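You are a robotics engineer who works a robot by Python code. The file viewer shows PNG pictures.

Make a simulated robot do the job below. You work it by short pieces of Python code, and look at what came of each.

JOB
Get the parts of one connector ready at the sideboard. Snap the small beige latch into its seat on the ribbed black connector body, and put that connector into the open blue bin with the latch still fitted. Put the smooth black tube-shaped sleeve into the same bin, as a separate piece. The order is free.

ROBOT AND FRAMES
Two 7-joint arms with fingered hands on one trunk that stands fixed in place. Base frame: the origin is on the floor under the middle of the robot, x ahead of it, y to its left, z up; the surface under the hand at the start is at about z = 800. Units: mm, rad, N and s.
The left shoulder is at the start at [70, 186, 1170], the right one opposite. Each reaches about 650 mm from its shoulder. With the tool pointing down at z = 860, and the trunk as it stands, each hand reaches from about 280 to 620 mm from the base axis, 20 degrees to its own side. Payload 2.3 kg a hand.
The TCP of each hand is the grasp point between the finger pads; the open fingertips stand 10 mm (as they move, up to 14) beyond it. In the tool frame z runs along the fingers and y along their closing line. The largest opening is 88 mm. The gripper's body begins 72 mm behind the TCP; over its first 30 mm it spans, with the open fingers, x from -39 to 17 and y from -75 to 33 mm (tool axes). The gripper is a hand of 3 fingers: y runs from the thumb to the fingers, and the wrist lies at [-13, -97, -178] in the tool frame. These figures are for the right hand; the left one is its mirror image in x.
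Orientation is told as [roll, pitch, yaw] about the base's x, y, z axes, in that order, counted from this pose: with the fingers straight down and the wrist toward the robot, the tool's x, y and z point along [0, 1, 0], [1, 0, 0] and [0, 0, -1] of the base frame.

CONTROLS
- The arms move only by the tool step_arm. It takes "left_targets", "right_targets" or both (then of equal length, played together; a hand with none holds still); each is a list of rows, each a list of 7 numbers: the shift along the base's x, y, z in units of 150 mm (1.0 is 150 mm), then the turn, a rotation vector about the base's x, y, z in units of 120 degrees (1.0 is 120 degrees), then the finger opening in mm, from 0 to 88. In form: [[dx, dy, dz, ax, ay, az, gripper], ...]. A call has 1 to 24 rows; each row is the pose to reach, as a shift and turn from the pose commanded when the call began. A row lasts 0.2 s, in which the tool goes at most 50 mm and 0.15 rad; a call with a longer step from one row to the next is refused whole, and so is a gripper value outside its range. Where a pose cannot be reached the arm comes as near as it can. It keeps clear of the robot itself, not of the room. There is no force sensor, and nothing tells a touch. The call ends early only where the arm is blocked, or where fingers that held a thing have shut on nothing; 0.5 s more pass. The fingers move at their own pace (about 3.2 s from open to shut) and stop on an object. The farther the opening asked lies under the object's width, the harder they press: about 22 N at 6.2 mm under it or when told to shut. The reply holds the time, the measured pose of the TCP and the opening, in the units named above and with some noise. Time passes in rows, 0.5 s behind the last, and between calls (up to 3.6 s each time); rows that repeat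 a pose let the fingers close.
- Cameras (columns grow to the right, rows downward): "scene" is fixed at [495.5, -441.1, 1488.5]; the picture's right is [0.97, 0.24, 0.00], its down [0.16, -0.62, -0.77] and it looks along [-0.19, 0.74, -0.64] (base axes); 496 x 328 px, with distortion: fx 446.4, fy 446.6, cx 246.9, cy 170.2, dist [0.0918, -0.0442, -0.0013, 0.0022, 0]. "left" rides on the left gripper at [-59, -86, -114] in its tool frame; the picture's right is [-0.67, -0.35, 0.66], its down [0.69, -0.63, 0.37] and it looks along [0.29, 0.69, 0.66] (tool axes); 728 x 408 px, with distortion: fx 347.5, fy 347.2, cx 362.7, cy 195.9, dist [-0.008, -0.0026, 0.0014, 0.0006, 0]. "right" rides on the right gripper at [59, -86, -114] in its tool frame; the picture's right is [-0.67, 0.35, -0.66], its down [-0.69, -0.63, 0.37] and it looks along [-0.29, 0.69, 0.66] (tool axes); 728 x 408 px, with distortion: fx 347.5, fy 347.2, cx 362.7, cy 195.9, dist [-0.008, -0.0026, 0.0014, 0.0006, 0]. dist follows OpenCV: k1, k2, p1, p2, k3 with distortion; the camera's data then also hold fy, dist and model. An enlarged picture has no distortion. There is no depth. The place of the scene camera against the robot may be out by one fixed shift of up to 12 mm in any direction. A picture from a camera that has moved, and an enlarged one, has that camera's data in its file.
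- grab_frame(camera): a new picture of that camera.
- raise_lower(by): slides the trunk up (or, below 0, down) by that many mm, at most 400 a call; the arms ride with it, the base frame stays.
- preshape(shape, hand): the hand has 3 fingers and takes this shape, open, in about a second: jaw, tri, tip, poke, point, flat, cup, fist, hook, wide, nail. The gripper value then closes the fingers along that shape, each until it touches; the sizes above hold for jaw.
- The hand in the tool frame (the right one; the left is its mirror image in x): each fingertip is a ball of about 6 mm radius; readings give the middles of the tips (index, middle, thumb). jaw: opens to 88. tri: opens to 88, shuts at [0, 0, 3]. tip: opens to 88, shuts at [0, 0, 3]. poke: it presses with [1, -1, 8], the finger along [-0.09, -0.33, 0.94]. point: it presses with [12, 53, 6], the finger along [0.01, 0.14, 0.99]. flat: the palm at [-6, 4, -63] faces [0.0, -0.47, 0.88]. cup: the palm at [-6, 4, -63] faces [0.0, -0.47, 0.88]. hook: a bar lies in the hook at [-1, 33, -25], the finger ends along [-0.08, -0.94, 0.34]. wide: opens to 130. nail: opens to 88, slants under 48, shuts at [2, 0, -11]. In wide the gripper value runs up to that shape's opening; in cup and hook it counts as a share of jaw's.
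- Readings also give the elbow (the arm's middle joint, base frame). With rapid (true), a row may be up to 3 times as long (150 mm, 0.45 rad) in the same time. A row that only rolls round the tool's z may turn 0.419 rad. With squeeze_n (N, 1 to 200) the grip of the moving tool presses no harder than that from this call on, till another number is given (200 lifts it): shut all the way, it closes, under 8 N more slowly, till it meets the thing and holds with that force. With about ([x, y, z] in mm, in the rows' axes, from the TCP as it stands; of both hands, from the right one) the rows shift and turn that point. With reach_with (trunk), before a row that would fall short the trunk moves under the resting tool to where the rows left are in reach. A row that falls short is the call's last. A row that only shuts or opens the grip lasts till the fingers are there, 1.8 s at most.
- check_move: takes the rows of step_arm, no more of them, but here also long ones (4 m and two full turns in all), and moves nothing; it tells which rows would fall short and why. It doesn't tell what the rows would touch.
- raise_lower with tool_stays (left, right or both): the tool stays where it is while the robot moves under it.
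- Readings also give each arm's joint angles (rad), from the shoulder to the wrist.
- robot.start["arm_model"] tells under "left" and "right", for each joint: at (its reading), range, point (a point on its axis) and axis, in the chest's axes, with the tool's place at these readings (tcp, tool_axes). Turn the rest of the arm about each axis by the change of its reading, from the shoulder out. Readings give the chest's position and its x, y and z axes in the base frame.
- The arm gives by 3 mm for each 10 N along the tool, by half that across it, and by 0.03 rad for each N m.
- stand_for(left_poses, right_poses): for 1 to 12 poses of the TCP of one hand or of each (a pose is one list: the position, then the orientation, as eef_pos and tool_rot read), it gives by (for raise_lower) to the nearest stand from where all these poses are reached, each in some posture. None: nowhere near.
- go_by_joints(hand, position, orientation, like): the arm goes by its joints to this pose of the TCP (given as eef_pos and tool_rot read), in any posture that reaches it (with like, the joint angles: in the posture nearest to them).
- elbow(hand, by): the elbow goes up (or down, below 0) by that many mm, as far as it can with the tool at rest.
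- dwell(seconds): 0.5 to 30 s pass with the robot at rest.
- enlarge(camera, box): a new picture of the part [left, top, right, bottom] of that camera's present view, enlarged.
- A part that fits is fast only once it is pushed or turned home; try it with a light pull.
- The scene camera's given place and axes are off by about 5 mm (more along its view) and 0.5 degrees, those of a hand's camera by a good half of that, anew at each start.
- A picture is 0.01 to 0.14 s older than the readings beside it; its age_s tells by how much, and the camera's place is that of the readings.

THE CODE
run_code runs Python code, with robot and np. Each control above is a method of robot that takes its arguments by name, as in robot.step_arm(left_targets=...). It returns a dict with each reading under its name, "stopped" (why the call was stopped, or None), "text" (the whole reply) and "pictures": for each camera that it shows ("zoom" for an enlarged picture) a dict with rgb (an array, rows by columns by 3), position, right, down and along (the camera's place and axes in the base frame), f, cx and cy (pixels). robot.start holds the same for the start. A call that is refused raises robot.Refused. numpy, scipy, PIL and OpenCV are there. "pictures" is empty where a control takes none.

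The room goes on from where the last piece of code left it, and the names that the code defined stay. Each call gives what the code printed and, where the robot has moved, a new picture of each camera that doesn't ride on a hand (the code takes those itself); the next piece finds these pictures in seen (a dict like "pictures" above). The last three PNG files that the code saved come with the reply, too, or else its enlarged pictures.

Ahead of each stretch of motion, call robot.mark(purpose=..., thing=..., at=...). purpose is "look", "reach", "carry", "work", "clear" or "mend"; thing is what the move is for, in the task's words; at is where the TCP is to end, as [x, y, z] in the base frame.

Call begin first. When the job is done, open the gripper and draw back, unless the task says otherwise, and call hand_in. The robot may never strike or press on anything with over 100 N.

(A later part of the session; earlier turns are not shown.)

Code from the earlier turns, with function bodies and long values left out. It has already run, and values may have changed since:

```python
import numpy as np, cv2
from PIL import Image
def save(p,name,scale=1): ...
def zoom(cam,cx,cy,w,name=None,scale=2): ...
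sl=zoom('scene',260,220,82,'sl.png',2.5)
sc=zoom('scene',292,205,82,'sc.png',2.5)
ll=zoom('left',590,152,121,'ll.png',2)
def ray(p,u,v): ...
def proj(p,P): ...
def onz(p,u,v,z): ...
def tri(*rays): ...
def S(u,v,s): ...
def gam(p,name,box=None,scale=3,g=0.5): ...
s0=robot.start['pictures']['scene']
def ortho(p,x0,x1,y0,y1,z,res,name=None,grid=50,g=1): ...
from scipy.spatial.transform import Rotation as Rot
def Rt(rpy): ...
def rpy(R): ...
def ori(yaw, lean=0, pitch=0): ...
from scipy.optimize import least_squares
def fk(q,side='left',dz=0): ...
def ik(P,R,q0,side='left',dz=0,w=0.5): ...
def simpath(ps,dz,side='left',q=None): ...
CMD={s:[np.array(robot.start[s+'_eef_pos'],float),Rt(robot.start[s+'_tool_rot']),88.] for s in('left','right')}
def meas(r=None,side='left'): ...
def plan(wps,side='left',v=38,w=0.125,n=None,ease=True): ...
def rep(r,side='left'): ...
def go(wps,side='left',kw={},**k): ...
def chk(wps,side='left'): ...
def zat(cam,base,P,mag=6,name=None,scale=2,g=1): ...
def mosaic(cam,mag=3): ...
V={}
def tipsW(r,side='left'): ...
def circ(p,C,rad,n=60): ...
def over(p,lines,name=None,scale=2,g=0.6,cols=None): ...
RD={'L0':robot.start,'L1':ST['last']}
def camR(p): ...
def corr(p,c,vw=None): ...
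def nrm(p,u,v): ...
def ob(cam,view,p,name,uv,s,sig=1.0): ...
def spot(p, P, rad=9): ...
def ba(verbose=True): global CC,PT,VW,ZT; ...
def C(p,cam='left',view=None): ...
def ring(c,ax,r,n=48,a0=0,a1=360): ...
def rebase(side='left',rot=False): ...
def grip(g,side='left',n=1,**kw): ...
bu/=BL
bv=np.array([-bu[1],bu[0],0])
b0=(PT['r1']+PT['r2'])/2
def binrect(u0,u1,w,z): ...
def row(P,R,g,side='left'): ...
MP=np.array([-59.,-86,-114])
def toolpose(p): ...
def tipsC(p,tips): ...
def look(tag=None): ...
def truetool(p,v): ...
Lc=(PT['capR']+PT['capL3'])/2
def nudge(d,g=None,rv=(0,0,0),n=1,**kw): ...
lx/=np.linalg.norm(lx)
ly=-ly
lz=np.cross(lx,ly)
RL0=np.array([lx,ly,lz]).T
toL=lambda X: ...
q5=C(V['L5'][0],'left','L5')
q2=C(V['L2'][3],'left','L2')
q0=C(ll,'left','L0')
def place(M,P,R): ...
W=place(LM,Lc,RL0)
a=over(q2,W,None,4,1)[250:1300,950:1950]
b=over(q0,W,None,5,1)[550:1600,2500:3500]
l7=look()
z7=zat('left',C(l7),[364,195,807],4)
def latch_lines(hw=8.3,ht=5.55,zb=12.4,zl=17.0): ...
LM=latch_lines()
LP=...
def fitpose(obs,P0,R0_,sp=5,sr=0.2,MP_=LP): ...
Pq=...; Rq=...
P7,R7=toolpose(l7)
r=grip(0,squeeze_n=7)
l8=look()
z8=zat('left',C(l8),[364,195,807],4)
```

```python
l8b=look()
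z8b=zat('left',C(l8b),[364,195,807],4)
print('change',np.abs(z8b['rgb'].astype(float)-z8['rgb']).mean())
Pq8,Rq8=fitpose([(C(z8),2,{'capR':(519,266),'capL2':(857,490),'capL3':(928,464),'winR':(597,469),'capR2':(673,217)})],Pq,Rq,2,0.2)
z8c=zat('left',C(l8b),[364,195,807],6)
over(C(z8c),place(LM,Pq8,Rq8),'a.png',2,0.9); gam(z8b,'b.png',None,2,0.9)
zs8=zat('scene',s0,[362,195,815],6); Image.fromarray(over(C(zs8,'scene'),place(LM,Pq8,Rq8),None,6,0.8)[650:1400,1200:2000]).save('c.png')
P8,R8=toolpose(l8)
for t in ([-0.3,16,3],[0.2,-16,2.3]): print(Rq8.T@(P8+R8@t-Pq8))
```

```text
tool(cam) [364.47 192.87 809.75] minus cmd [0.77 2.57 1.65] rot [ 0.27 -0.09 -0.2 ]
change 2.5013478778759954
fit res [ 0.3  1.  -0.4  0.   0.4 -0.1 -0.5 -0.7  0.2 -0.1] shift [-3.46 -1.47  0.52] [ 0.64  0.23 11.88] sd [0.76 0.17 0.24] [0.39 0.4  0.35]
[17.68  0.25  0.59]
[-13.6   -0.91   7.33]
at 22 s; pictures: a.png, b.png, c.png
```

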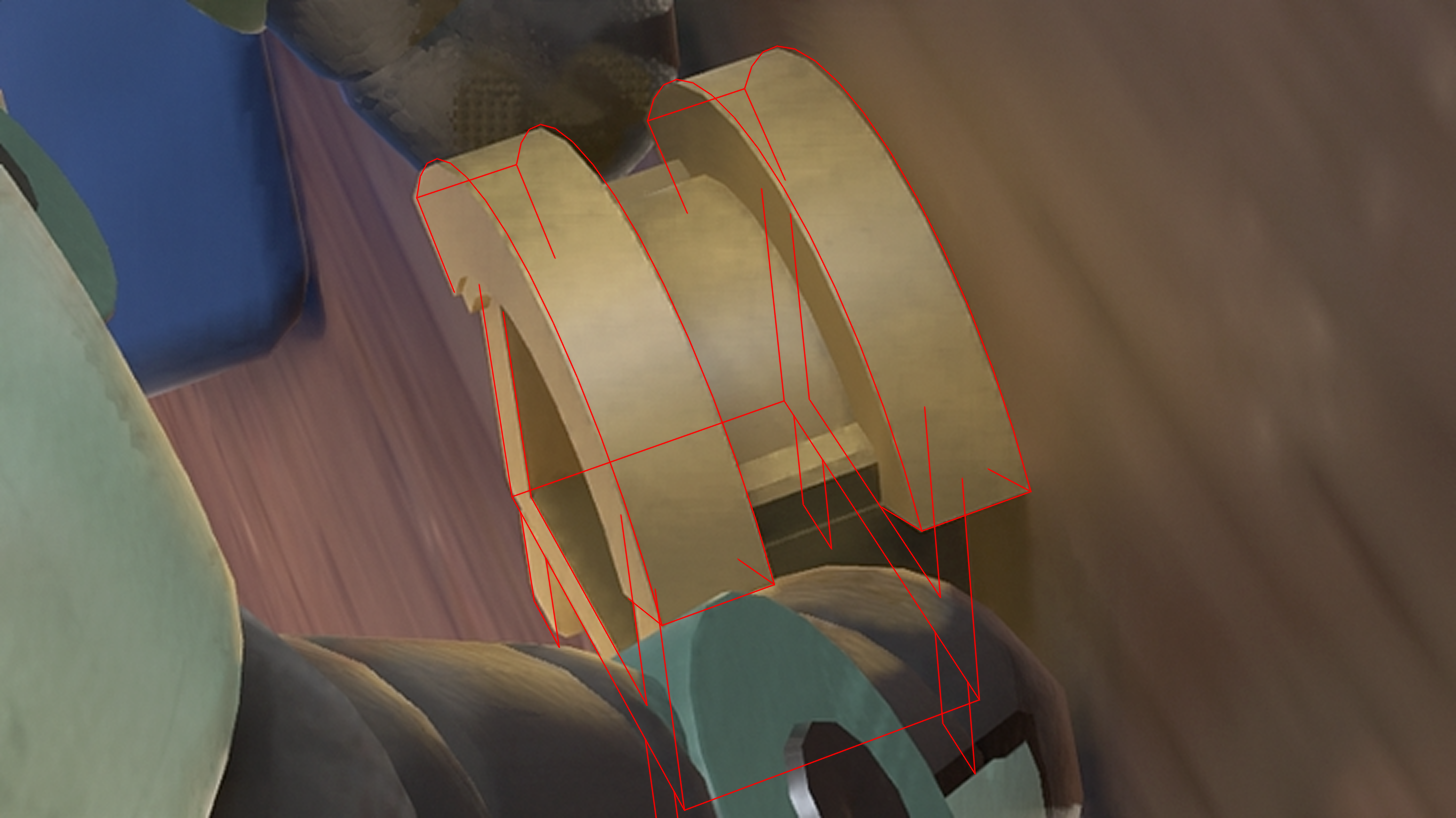

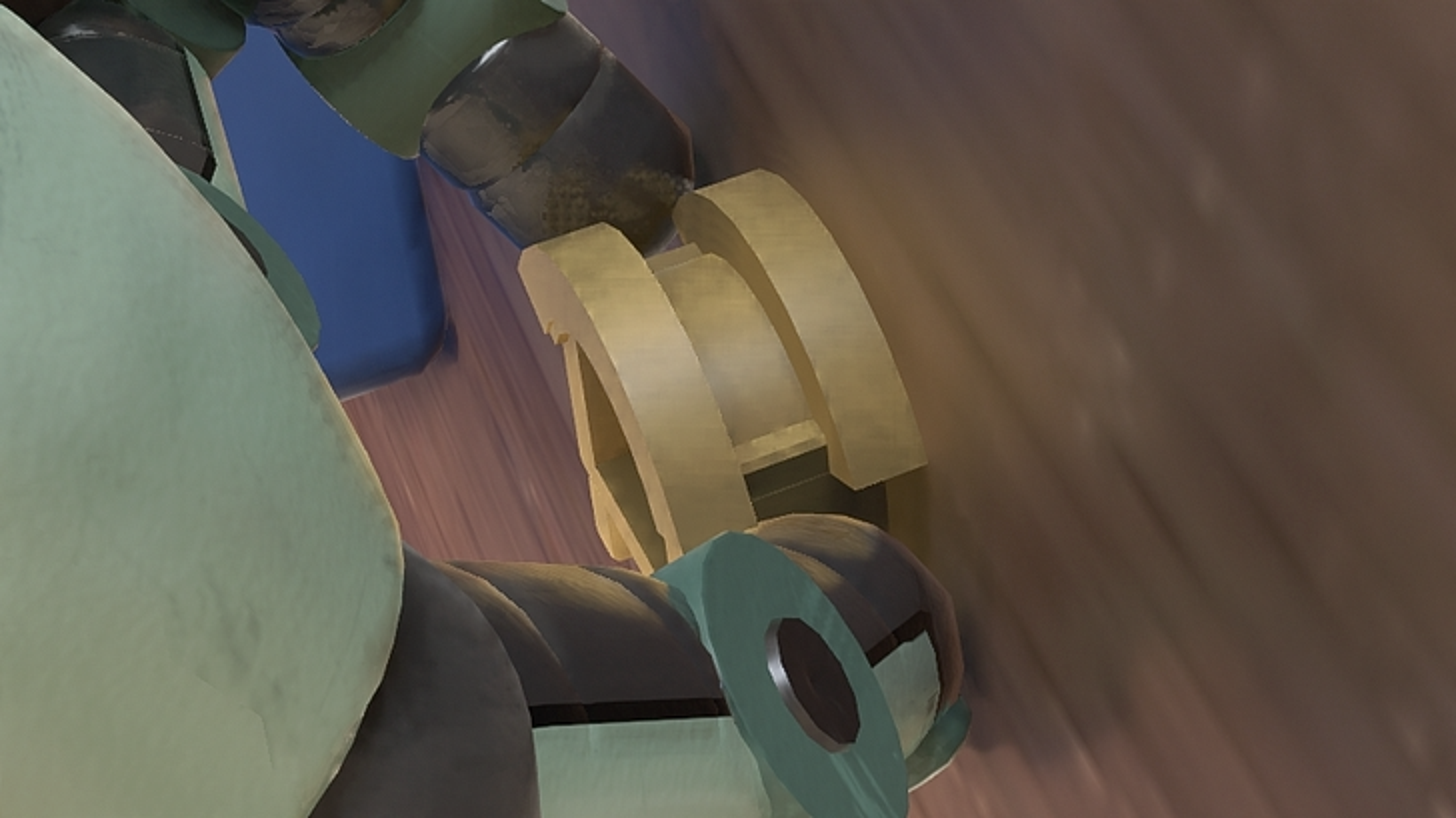

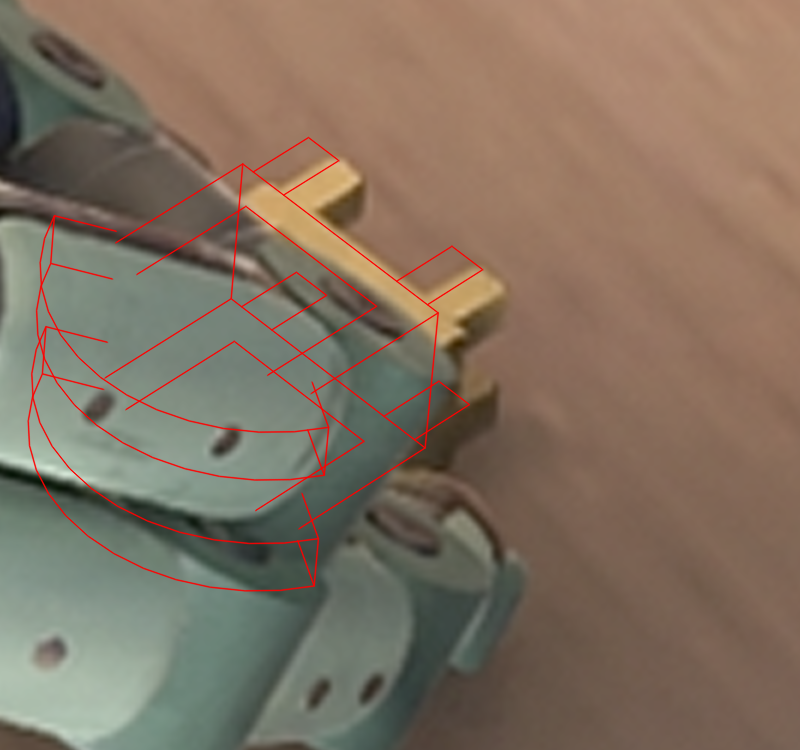

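```python
qc=C(sc,'scene'); q5b=C(V['L5'][1],'left','L5'); q5c=C(V['L5'][4],'left','L5')
def cframe(x,y,z,yaw,pitch=0,roll=0):
    # X across (toward wall), Y along the axis toward the barb, Z up
    return np.array([x,y,z]),Rot.from_euler('ZXY',[yaw,pitch,roll],degrees=True).as_matrix()
def conn_lines(w=8.9,h=5.5,a=6.9,Rr=12.8,wo=11.2,fl=3.5,end=-33,tip=30):
    th=np.radians(np.linspace(0,360,73)); rg=lambda y,r:np.c_[r*np.cos(th),0*th+y,r*np.sin(th)]
    L=[rg(a,Rr),rg(-a,Rr),rg(a+fl,Rr),rg(end,Rr+.4),rg(tip,4.7)]
    for s in(-1,1): L.append(np.array([[s*w,-a,h],[s*wo,-a,h],[s*wo,a,h],[s*w,a,h],[s*w,-a,h]]))
    return L
A_=lambda u,v:((u+.5)/3.5-.5+20,(v+.5)/3.5-.5+50); B_=lambda u,v:((u+.5)/6-.5+190,(v+.5)/6-.5+90)
def cres(x):
    P,R=cframe(*x[:6]); w,h,a,wo,tip,fl,Rr=x[6:]
    O=[(q0,(w,-a,h),A_(167,455)),(q0,(wo,-a,h),A_(131,455)),(q0,(-w,-a,h),A_(497,447)),(q0,(-wo,-a,h),A_(537,445)),(q0,(0,-a,0),A_(358,487)),(q0,(0,tip,0),A_(234,1035)),
       (qc,(-w,a,h),B_(232,388)),(qc,(-wo,a,h),B_(208,403)),(qc,(w,a,h),B_(506,307)),(qc,(wo,a,h),B_(535,298)),(qc,(0,a,0),B_(368,409)),(qc,(-wo,-a,h),B_(318,553))]
    e=[proj(p,P+R@np.array(X))[0]-uv for p,X,uv in O]
    th=np.radians(np.linspace(0,360,1441)); ed=[]
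    def ondist(p,y,r,uv):
        U=proj(p,np.c_[r*np.cos(th),0*th+y,r*np.sin(th)]@R.T+P); return [np.linalg.norm(U-u,axis=1).min() for u in uv]
    ed+=ondist(q0,a,Rr,[A_(*u) for u in((130,634),(250,617),(400,633),(490,667))])
    ed+=ondist(q5b,a,Rr,[S(*u,2) for u in((560,578),(925,362),(985,357),(1012,370))])
    return np.r_[np.ravel(e),ed,(x[2]-Rr-ZT)/0.3,(fl-3.5)]
s=least_squares(cres,[436,250,813.5,42,0,0,8.9,5.5,6.9,11.2,30,3.5,12.8],diff_step=None); print(s.x,s.fun.round(1)); XC=s.x
Pc,Rc_=cframe(*XC[:6]); CM=conn_lines(XC[6],XC[7],XC[8],XC[12],XC[9],tip=XC[10])
W=place(CM,Pc,Rc_)
a=over(q0,W,None,3.5,0.5)[175:1330,70:840]; b=over(qc,W,None,8,0.5)[720:1875,1520:2640]
Image.fromarray(np.hstack([a,b])).save('a.png'); over(q5b,W,'b.png'); over(q5c,W,'c.png')
```

```text
[431.12 248.44 813.56  35.72  -6.3   -0.29   9.28   5.66   6.78  11.29
  28.38   3.5   13.73] [ 0.4 -2.1  0.8 -2.2  0.1  1.4 -0.8  2.1  0.7 -1.2  0.2  0.   0.2  0.9
 -0.8 -0.2  0.9  1.5  1.1  1.6  0.5  3.2 -2.8 -3.6  2.7  0.5  1.4  0.8
  0.4 17.2  0.6 14.7 -2.6  0. ]
at 22 s; pictures: a.png, b.png, c.png
```

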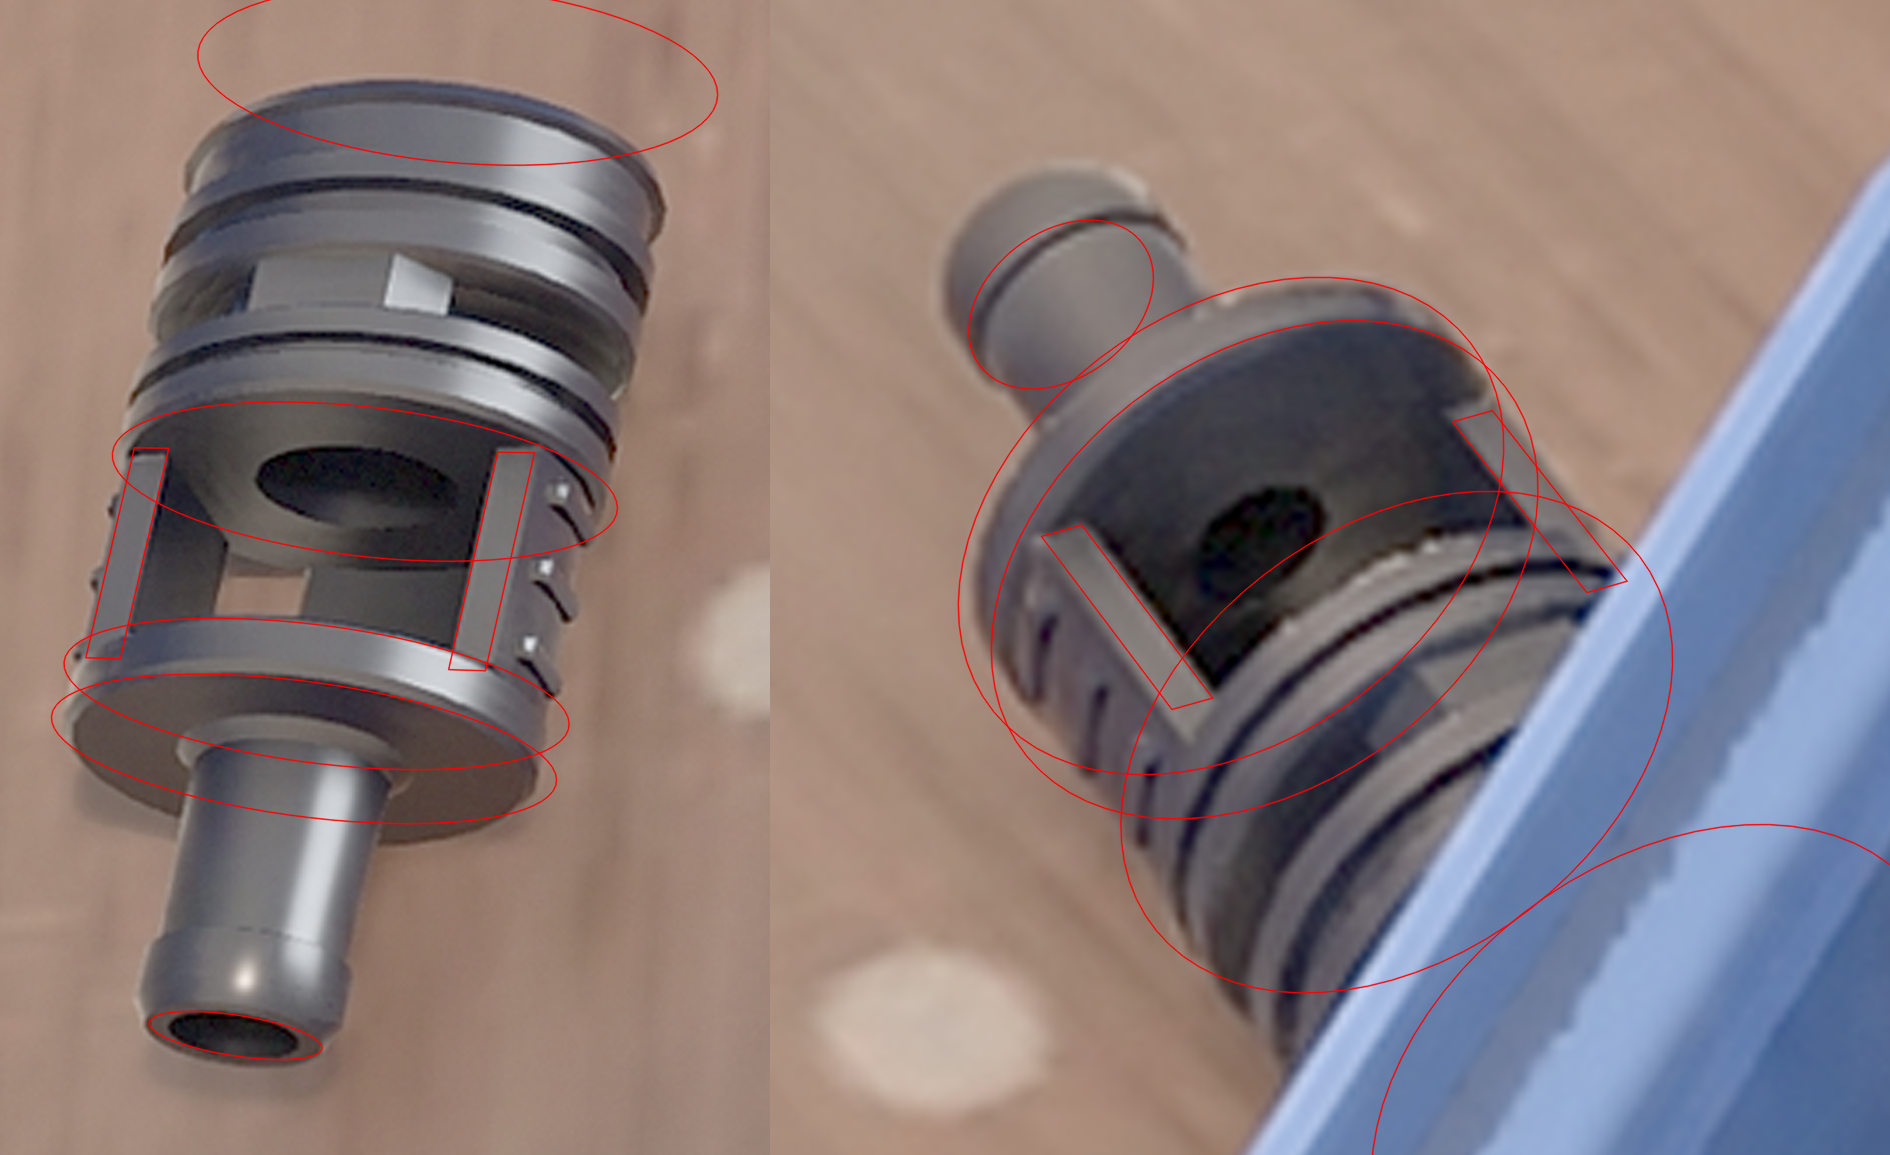

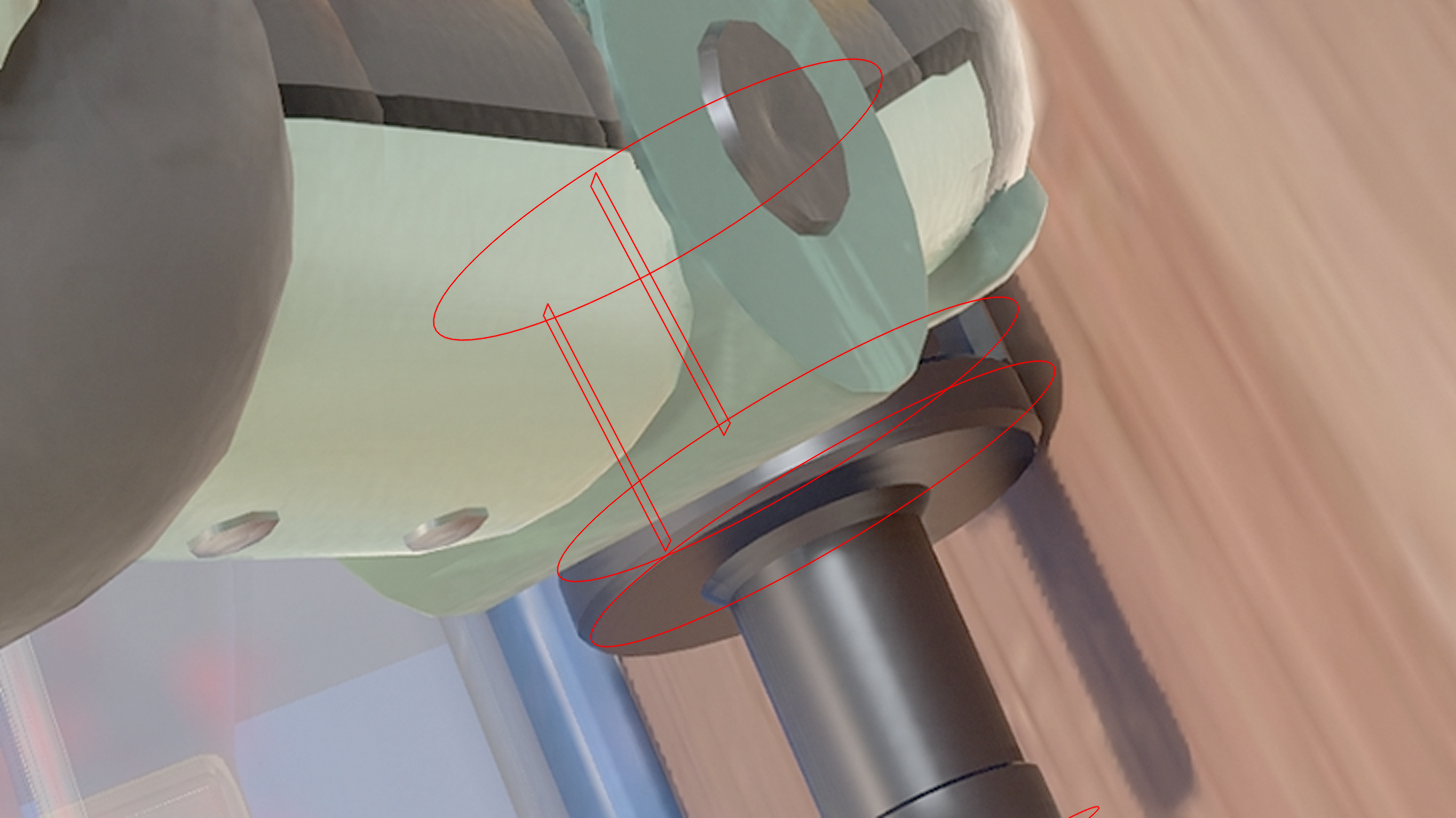

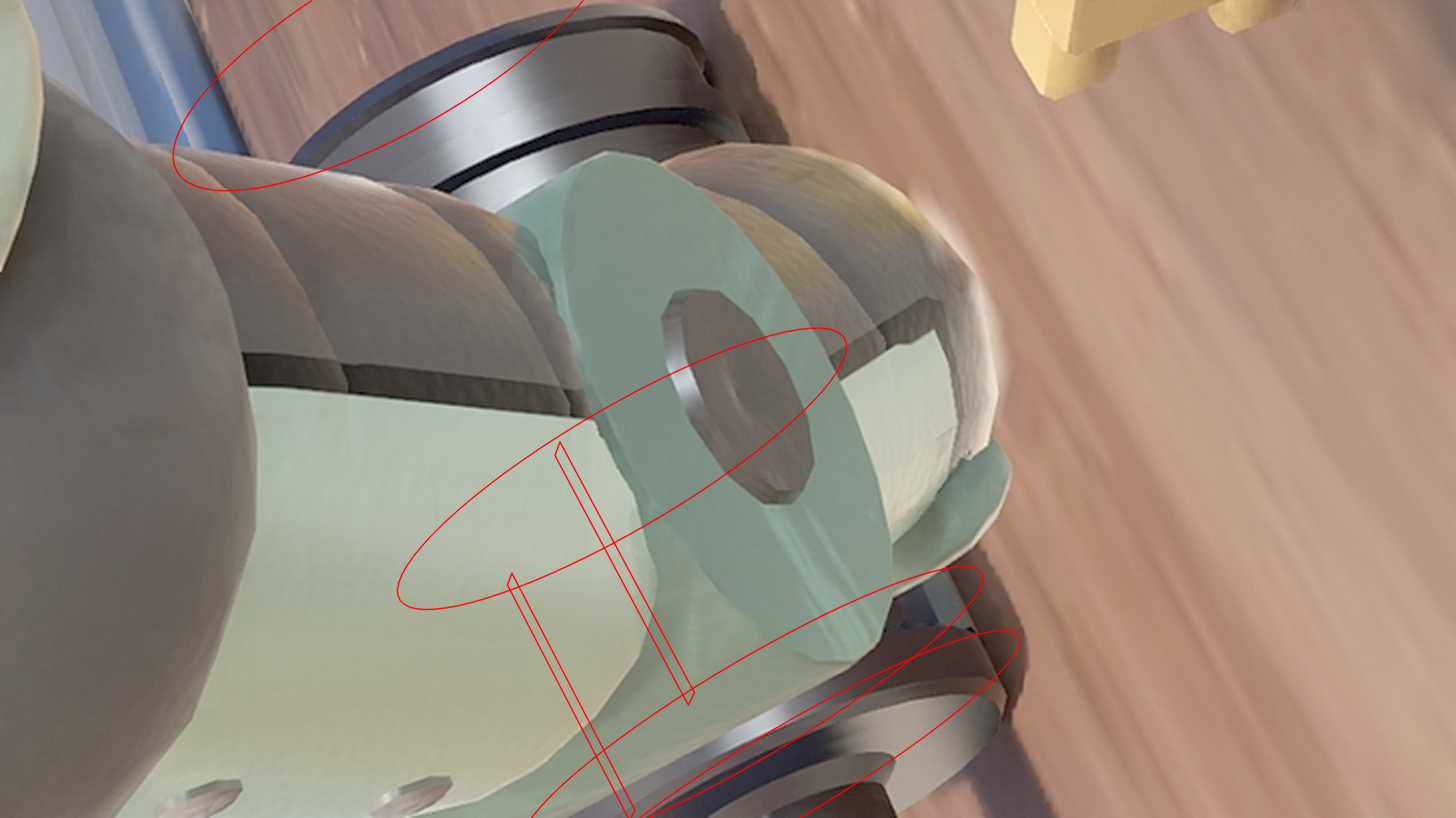

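```python
def pdist(U,u):
    a=U[:-1]; d=U[1:]-a; t=np.clip(((u-a)*d).sum(1)/(d*d).sum(1),0,1); e=u-a-t[:,None]*d
    i=np.argmin((e*e).sum(1)); return (e[i,0]*d[i,1]-e[i,1]*d[i,0])/np.linalg.norm(d[i])
TH=np.radians(np.linspace(0,360,241))
def ringres(p,P,R,y,r,uv):
    U=proj(p,np.c_[r*np.cos(TH),0*TH+y,r*np.sin(TH)]@R.T+P); return [pdist(U,np.array(u)) for u in uv]
def cres(x):
    P,R=cframe(*x[:6]); w,h,a,wo,tip,fl,Rr,end,Re=x[6:]
    O=[(q0,(w,-a,h),A_(167,455)),(q0,(wo,-a,h),A_(131,455)),(q0,(-w,-a,h),A_(497,447)),(q0,(-wo,-a,h),A_(537,445)),(q0,(0,-a,0),A_(358,487)),(q0,(0,tip,0),A_(234,1035)),
       (qc,(-w,a,h),B_(232,388)),(qc,(-wo,a,h),B_(208,403)),(qc,(w,a,h),B_(506,307)),(qc,(wo,a,h),B_(535,298)),(qc,(0,a,0),B_(368,409)),(qc,(-wo,-a,h),B_(318,553))]
    e=[proj(p,P+R@np.array(X))[0]-uv for p,X,uv in O]
    ed=ringres(q0,P,R,a,Rr,[A_(*u) for u in((130,634),(250,617),(400,633),(490,667))])
    ed+=ringres(q0,P,R,-a,Rr-.3,[A_(*u) for u in((200,403),(320,389),(450,408))])
    ed+=list(0.4*np.array(ringres(q5b,P,R,a+.3,Rr,[S(*u,2) for u in((560,578),(925,362),(985,357),(1012,370))])))
    ed+=list(0.4*np.array(ringres(q5b,P,R,a+fl,Rr-.5,[S(*u,2) for u in((594,640),(640,654),(730,637),(985,515),(1035,445),(990,427),(880,445),(700,545))])))
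    ed+=ringres(q0,P,R,a+fl,Rr-.5,[A_(*u) for u in((73,730),(250,675),(400,692),(535,785),(400,842),(150,805))])
    ed+=ringres(q0,P,R,end,Re,[A_(*u) for u in((187,170),(280,97),(400,80),(550,108),(662,200))])
    ed+=list(0.4*np.array(ringres(q5c,P,R,end,Re,[S(*u,2) for u in((295,156),(400,70),(520,19),(620,4),(690,27))])))
    return np.r_[np.ravel(e),ed,(x[2]-Rr-ZT)/0.3,x[4]/1]
s=least_squares(cres,[431,248.5,813.5,40,0,0,9.2,5.5,7.2,11.2,29,3.5,12.9,-28,13.2]); print(s.x,s.fun.round(1)); XC=s.x
Pc,Rc_=cframe(*XC[:6]); CM=conn_lines(XC[6],XC[7],XC[8],XC[12],XC[9],XC[11],XC[13],XC[10])
W=place(CM,Pc,Rc_)
a=over(q0,W,None,3.5,0.5)[175:1330,70:840]; b=over(qc,W,None,8,0.5)[720:1875,1520:2640]
Image.fromarray(np.hstack([a,b])).save('a.png'); over(q5b,W,'b.png')
```

```text
[430.85 249.01 813.69  38.44  -0.13   0.92   9.31   4.79   7.45  11.38
  28.92   3.63  12.87 -27.84  12.96] [ 0.2  0.3  0.4  0.7  0.3 -0.8 -0.3 -0.6 -0.7 -0.3  0.2  0.  -0.5  0.1
 -1.5 -0.9 -0.8 -0.1 -0.6 -0.2 -1.5 -0.7 -0.4  0.7 -0.8 -0.5  0.3  0.
  0.4  0.5 -0.  -0.1 -0.8 -0.8 -0.6  0.1  0.3  0.6  1.6 -0.2 -1.1  0.4
 -2.3 -0.8 -0.1  1.5  2.4 -1.6 -1.4  0.2 -0.5  0.6 -0.6 -0.2 -0.   0.4
  0.3 -0.1  0.1  0.7 -0.1]
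at 22 s; pictures: a.png, b.png
```

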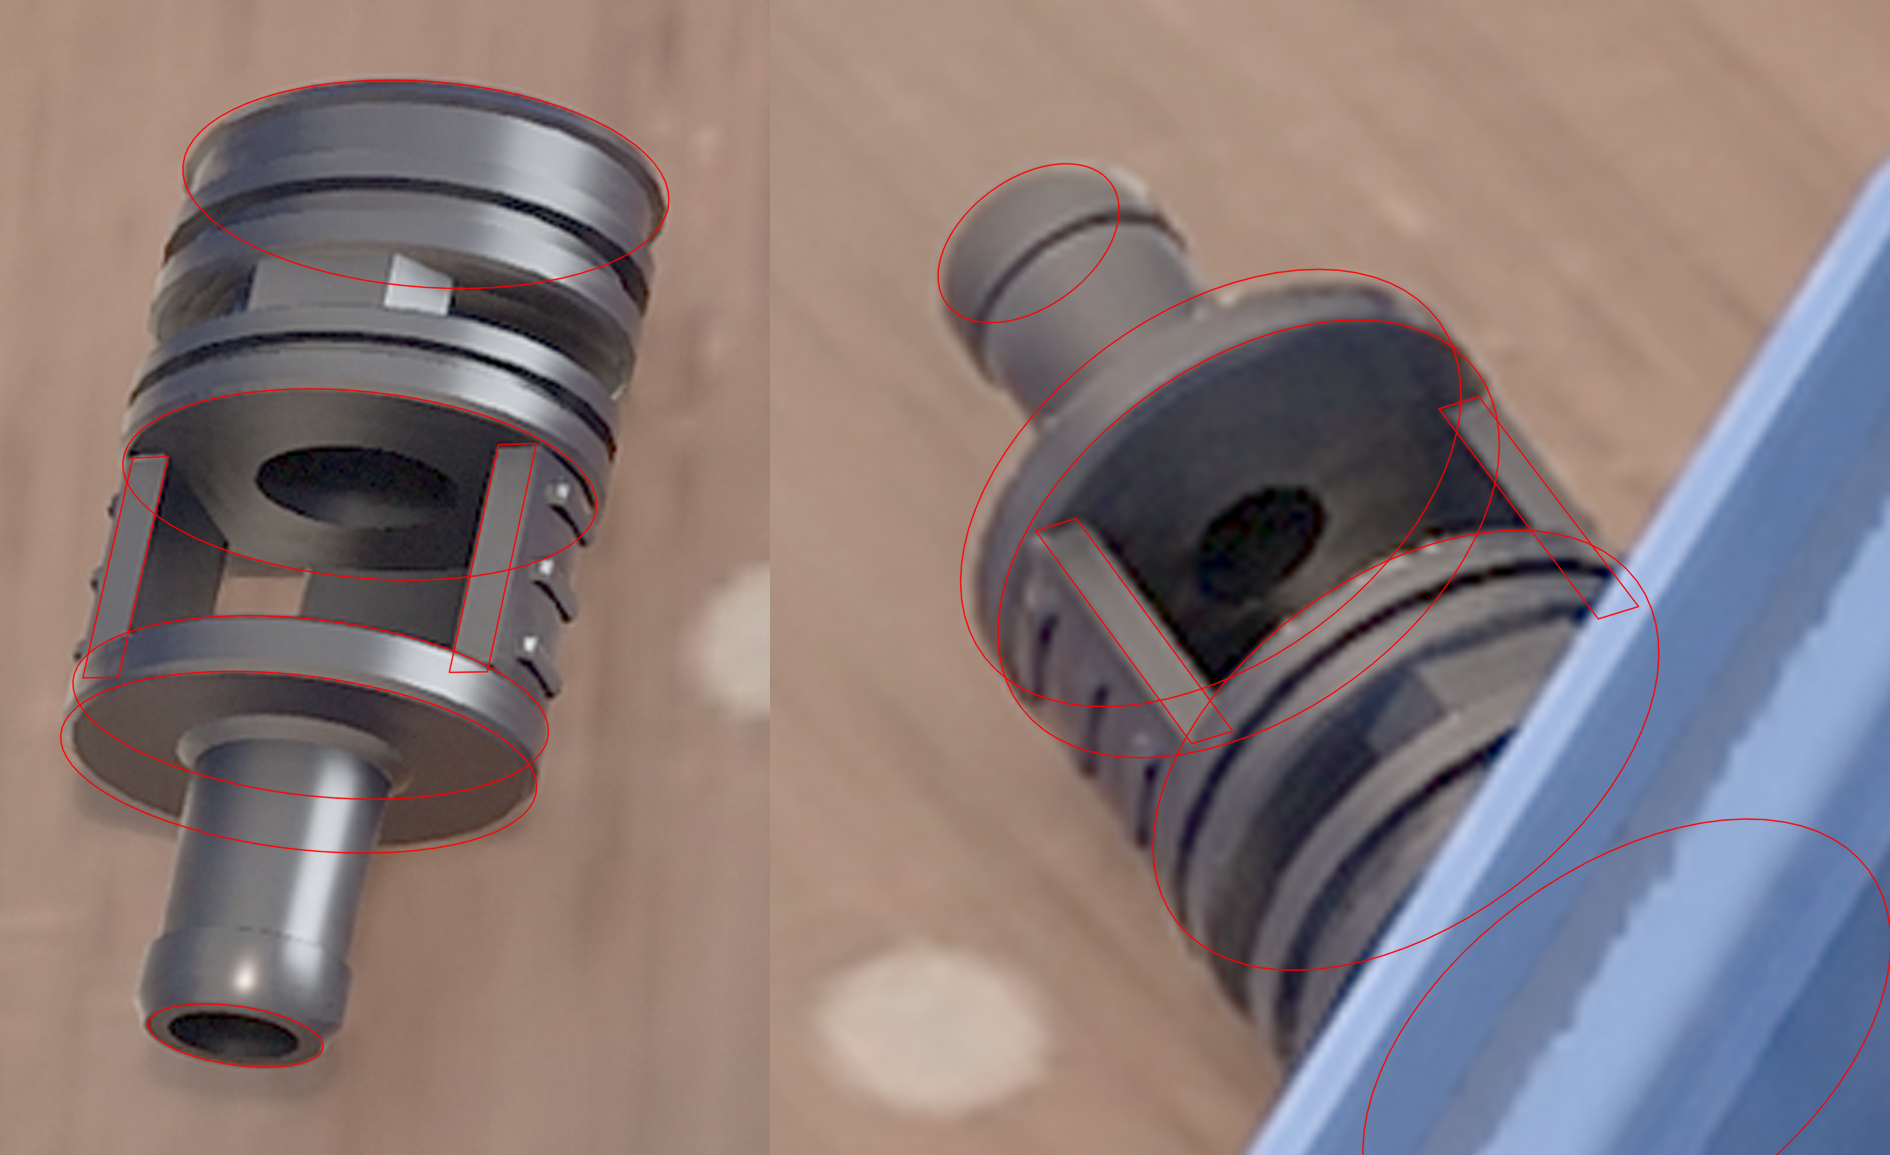

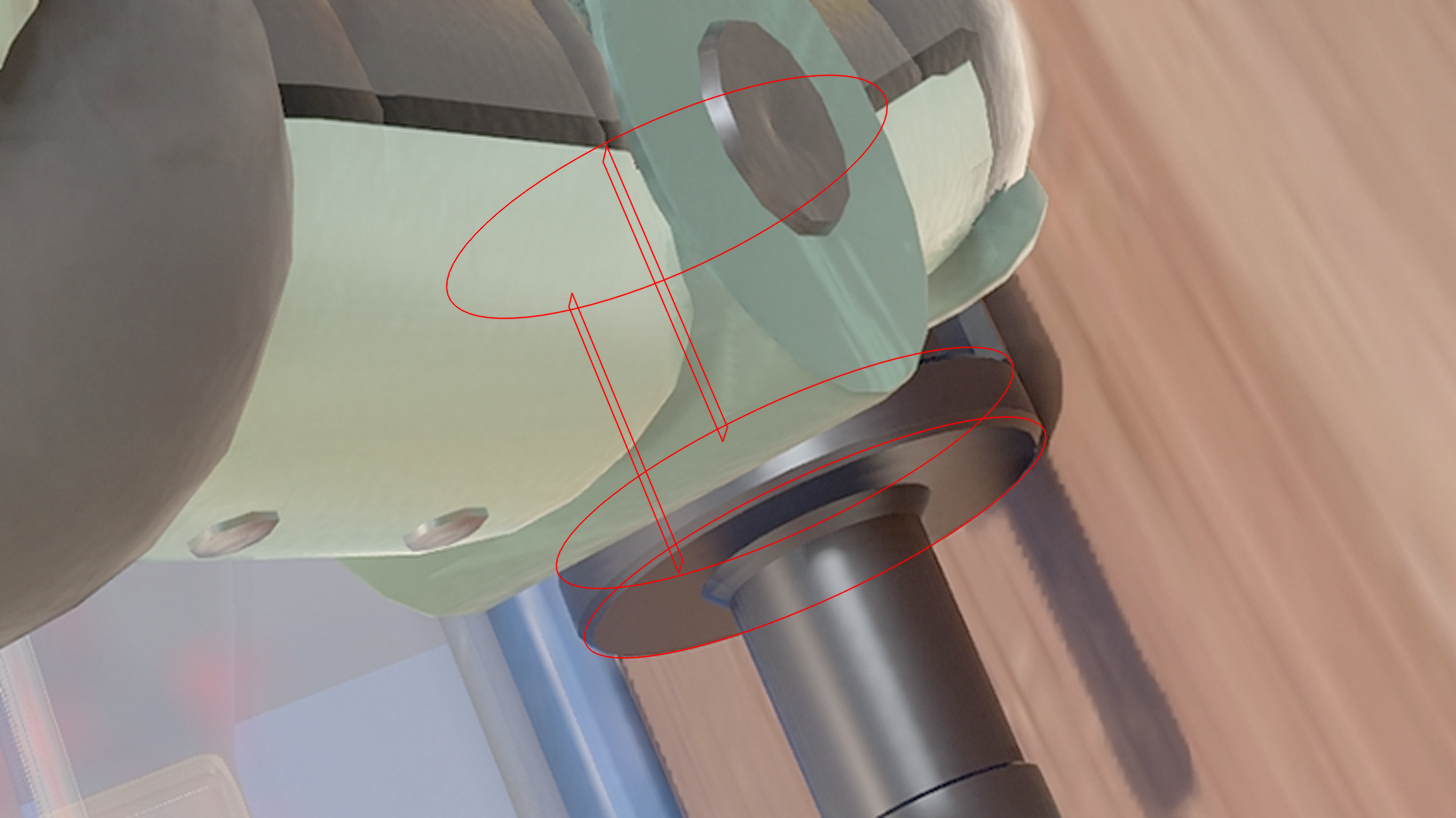

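```python
Pq8,Rq8=fitpose([(C(z8),2,{'capR':(519,266),'capL2':(857,490),'capL3':(928,464),'winR':(597,469),'capR2':(673,217)}),
  (C(zs8,'scene'),6,{(-6.1,-5.55,16.7):(1545,818),(6.1,-5.55,16.7):(1688,927)})],Pq8,Rq8,2,0.2)
HP=R8.T@(Pq8-P8); HR=R8.T@Rq8; print('in hand',HP,HR)
for t in ([-0.3,16,3],[0.2,-16,2.3]): print(HR.T@(t-HP))
def toolfor(H,dx=0,dy=0):
    Rlat=Rc_@np.diag([1,-1,-1.]); Rtool=Rlat@HR.T
    return Pc+Rc_@[dx,dy,H]-Rtool@HP,Rtool
Pi,Ri=toolfor(35); print(Pi,np.degrees(rpy(Ri)),'wrist',Pi+Ri@[13,-97,-178],'cam',Pi+Ri@MP)
CMD['left'][0]=P8.copy()
Rn=CMD['left'][1]; rv=Rot.from_matrix(Ri@Rn.T).as_rotvec(); print(np.degrees(np.linalg.norm(rv)))
sl_=lambda s:Rot.from_rotvec(rv*s).as_matrix()@Rn
wps=[(P8+[0,2,20],sl_(0.03),0),([385,228,853],sl_(0.5),0),(Pi,Ri,0)]
rows=plan(wps,v=20); print(len(rows))
ck=robot.check_move(left_targets=rows+[row(*toolfor(15),0)]); print(ck['text'])
for x in rows:
    X=P8+np.array(x[:3])*150; R=Rot.from_rotvec(np.array(x[3:6])*np.radians(120)).as_matrix()@Rn
    K=X+R@[10,45,-35]; print(X.round(),'knuckle u %.0f v %.0f z %.0f'%((K-b0)@bu,(K-b0)@bv,K[2]),'cam',(X+R@MP).round(),'wrist',(X+R@[13,-97,-178]).round())
```

```text
fit res [ 0.7  1.4 -0.2  0.2  0.1 -0.2  0.1 -1.8 -0.3 -0.3  0.2 -1.5  0.  -1.5] shift [ 1.36  0.29 -0.41] [-0.58 -0.17 -0.71] sd [0.18 0.05 0.07] [0.38 0.3  0.24]
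in hand [-2.63 -0.37  0.77] [[ 0.15 -0.75  0.64]
 [ 0.98  0.02 -0.2 ]
 [ 0.14  0.66  0.74]]
[16.68  0.02 -0.19]
[-14.66  -1.41   6.14]
[430.19 251.75 847.62] [-41.22 -10.84  37.4 ] wrist [258.6  280.53 952.46] cam [325.79 210.64 953.84]
107.66591047849028
19
every row is in reach
left fingertips at the last pose, as now bent (base frame): [[442.0, 260.0, 827.0], [401.0, 275.0, 854.0], [417.0, 242.0, 822.0]]
[364. 193. 813.] knuckle u -58 v -16 z 845 cam [217. 167. 852.] wrist [213. 179. 948.]
[364. 194. 823.] knuckle u -58 v -14 z 856 cam [218. 166. 863.] wrist [214. 180. 959.]
[365. 196. 832.] knuckle u -58 v -10 z 867 cam [218. 166. 872.] wrist [214. 184. 967.]
[366. 199. 838.] knuckle u -57 v -2 z 876 cam [221. 166. 880.] wrist [215. 191. 974.]
[368. 204. 843.] knuckle u -55 v 8 z 884 cam [225. 166. 888.] wrist [217. 199. 979.]
[370. 209. 847.] knuckle u -53 v 21 z 891 cam [230. 166. 896.] wrist [219. 209. 982.]
[374. 214. 850.] knuckle u -52 v 35 z 897 cam [237. 168. 904.] wrist [222. 219. 984.]
[378. 220. 852.] knuckle u -50 v 49 z 901 cam [244. 170. 911.] wrist [225. 229. 985.]
[382. 225. 853.] knuckle u -49 v 62 z 903 cam [252. 172. 918.] wrist [227. 238. 984.]
[386. 229. 853.] knuckle u -49 v 75 z 903 cam [259. 175. 923.] wrist [230. 246. 982.]
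[390. 233. 853.] knuckle u -48 v 86 z 902 cam [267. 178. 928.] wrist [232. 253. 979.]
[395. 236. 853.] knuckle u -47 v 97 z 900 cam [275. 182. 934.] wrist [236. 259. 976.]
[401. 239. 853.] knuckle u -45 v 108 z 898 cam [284. 186. 939.] wrist [239. 265. 973.]
[407. 243. 852.] knuckle u -44 v 118 z 894 cam [294. 191. 943.] wrist [243. 270. 969.]
[414. 246. 851.] knuckle u -42 v 127 z 890 cam [303. 196. 947.] wrist [247. 274. 964.]
[420. 248. 850.] knuckle u -40 v 136 z 884 cam [313. 202. 951.] wrist [252. 277. 960.]
[426. 250. 849.] knuckle u -38 v 141 z 880 cam [320. 207. 953.] wrist [256. 279. 956.]
[429. 251. 848.] knuckle u -37 v 145 z 877 cam [324. 210. 954.] wrist [258. 280. 953.]
[430. 252. 848.] knuckle u -36 v 146 z 875 cam [326. 211. 954.] wrist [259. 281. 952.]
at 22 s; pictures: scene
```

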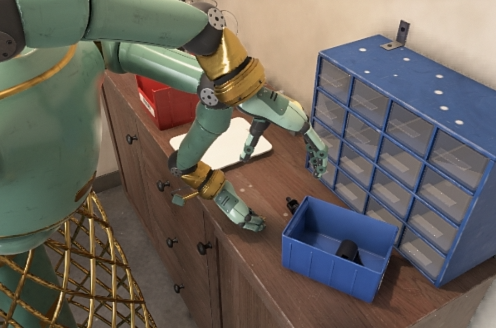

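```python
robot.mark(purpose='carry',thing='small beige latch',at=list(map(float,toolfor(17)[0])))
r=go(wps,v=20); RD['L9']=r
l9=look(); P9,R9=toolpose(l9)
def views(l,names=('a.png','b.png'),mag=4,draw=True,at=None):
    P,R=toolpose(l); at=(Pc+[0,0,18]) if at is None else at
    W=place(LM,P+R@HP,R@HR); W2=place(CM,Pc,Rc_); cols=[(255,0,0)]*len(W)+[(0,255,0)]*len(W2)
    zl=zat('left',C(l),at,mag); zs=zat('scene',C(s0,'scene'),at,6)
    over(C(zl),(W+W2) if draw else [],names[0],2,0.65,cols)
    Image.fromarray(over(C(zs,'scene'),(W+W2) if draw else [],None,5,0.65,cols)[310:1310,640:1840]).save(names[1])
    return zl,zs
z9,zs9=views(l9,mag=3)
```

```text
19 rows
t 26.3 stopped None pos [429.4 252.2 845.5] err [-0.79  0.45 -2.12] roterr [0.12 0.25 0.18] gap 19.6
  q [1.623, 0.723, 0.194, 1.864, -0.504, 1.155, 0.456] elbow [243.1, 330.4, 1158.5] chest [5.0, 3.5, 1170.0] tips [[0.4, 15.2, 3.2], [7.4, -2.4, -45.5], [-0.2, -14.8, 2.1]]
tool(cam) [428.85 251.99 846.38] minus cmd [-1.35  0.24 -1.24] rot [0.09 0.15 0.11]
at 26 s; pictures: scene, a.png, b.png
```

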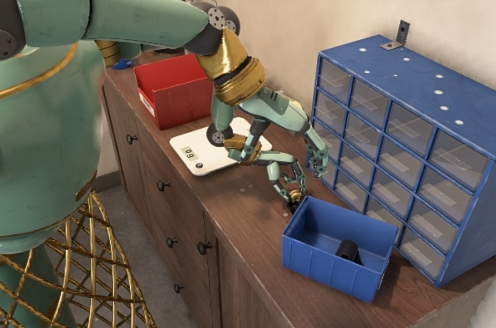

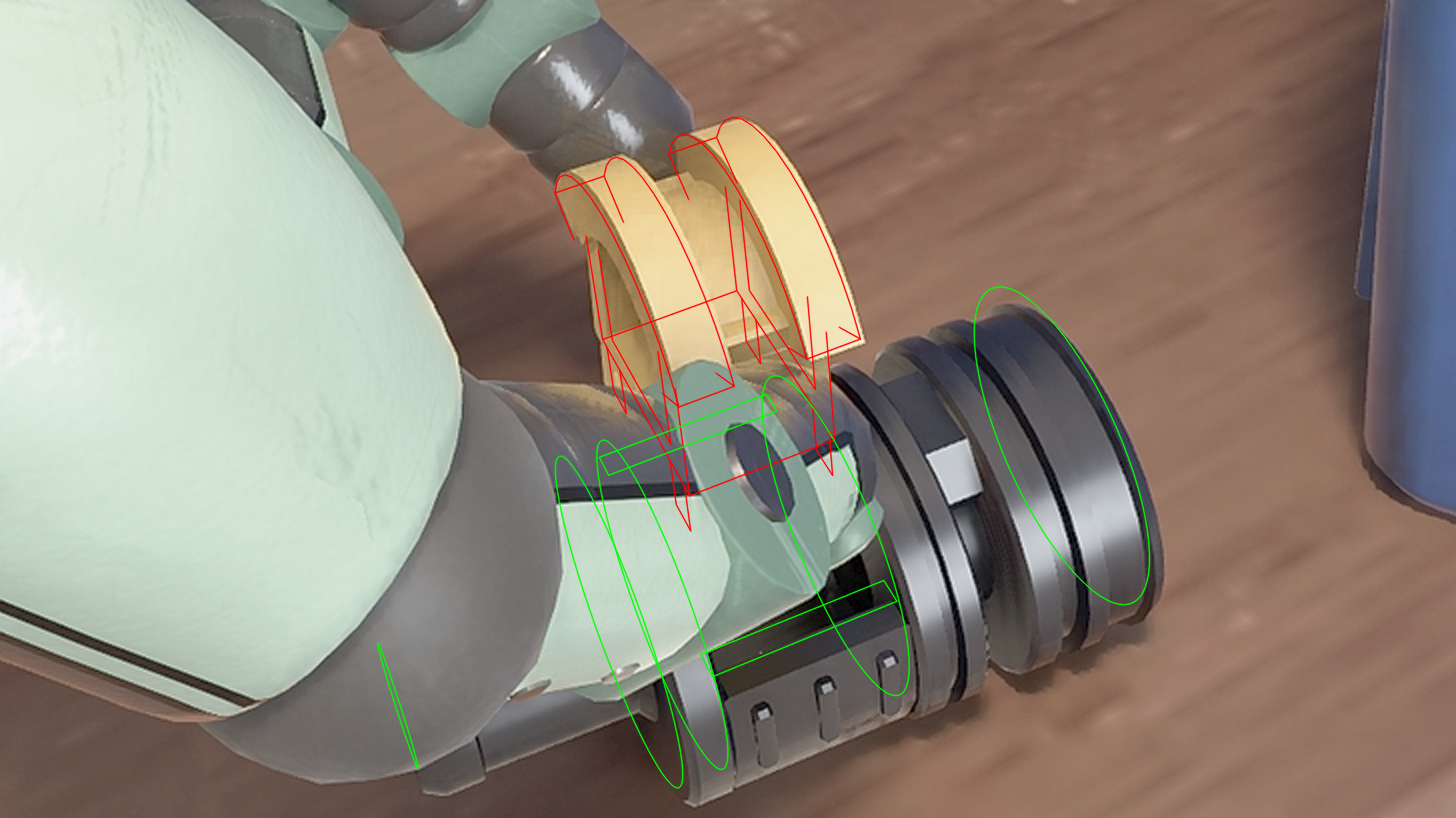

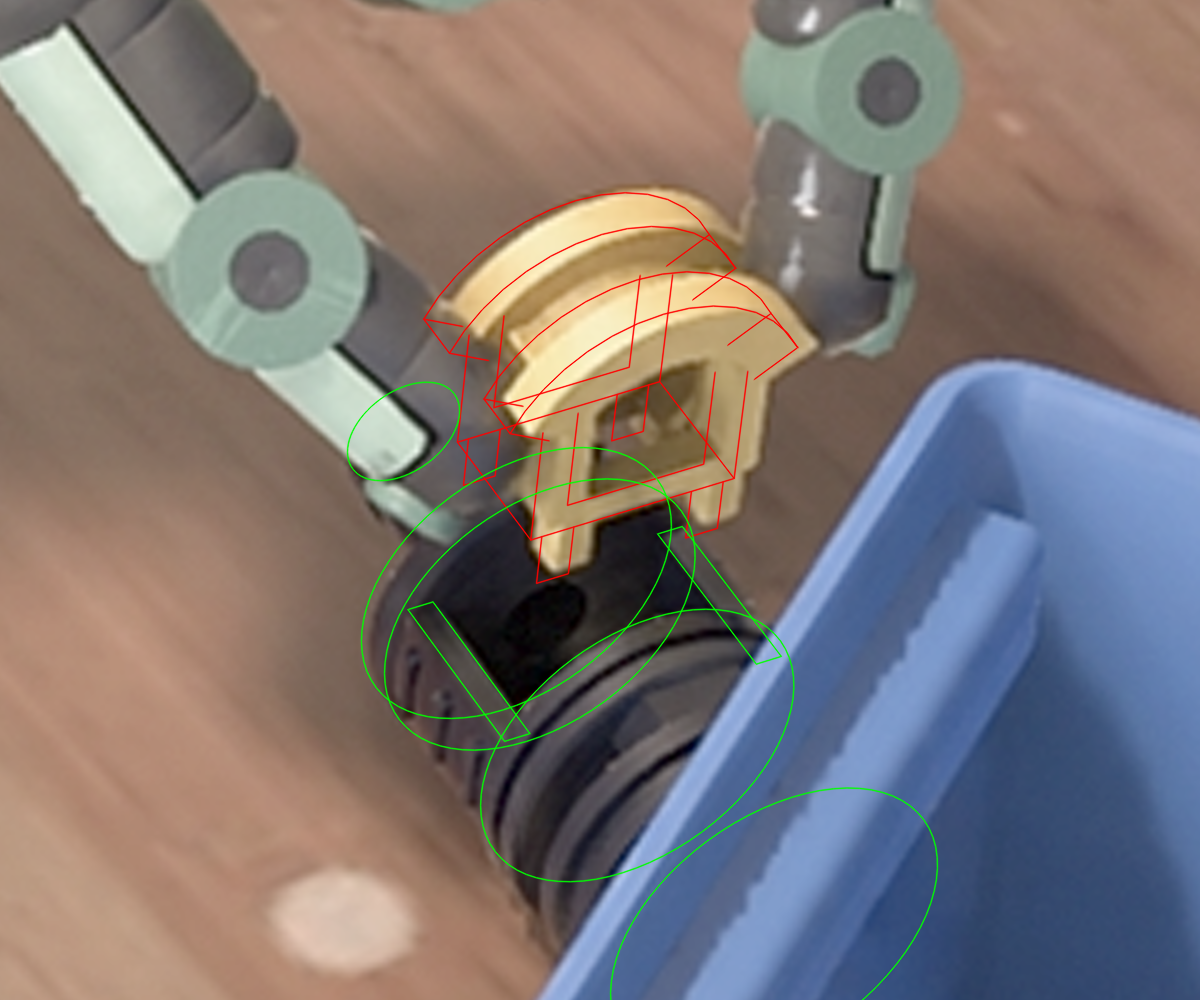

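```python
z9a=zat('left',C(l9),P9+R9@HP,6,'a.png',2,1.6)
z9b=zat('left',C(l9),Pc+Rc_@[-8,-7,3],5,'b.png',2,0.5)
def crop(p,name,box,scale,g): Image.fromarray(over(p,[],None,scale,g)[box[1]*scale:box[3]*scale,box[0]*scale:box[2]*scale]).save(name)
crop(zs9,'c.png',(190,90,310,230),9,0.8)
```

```text
at 26 s; pictures: a.png, b.png, c.png
```

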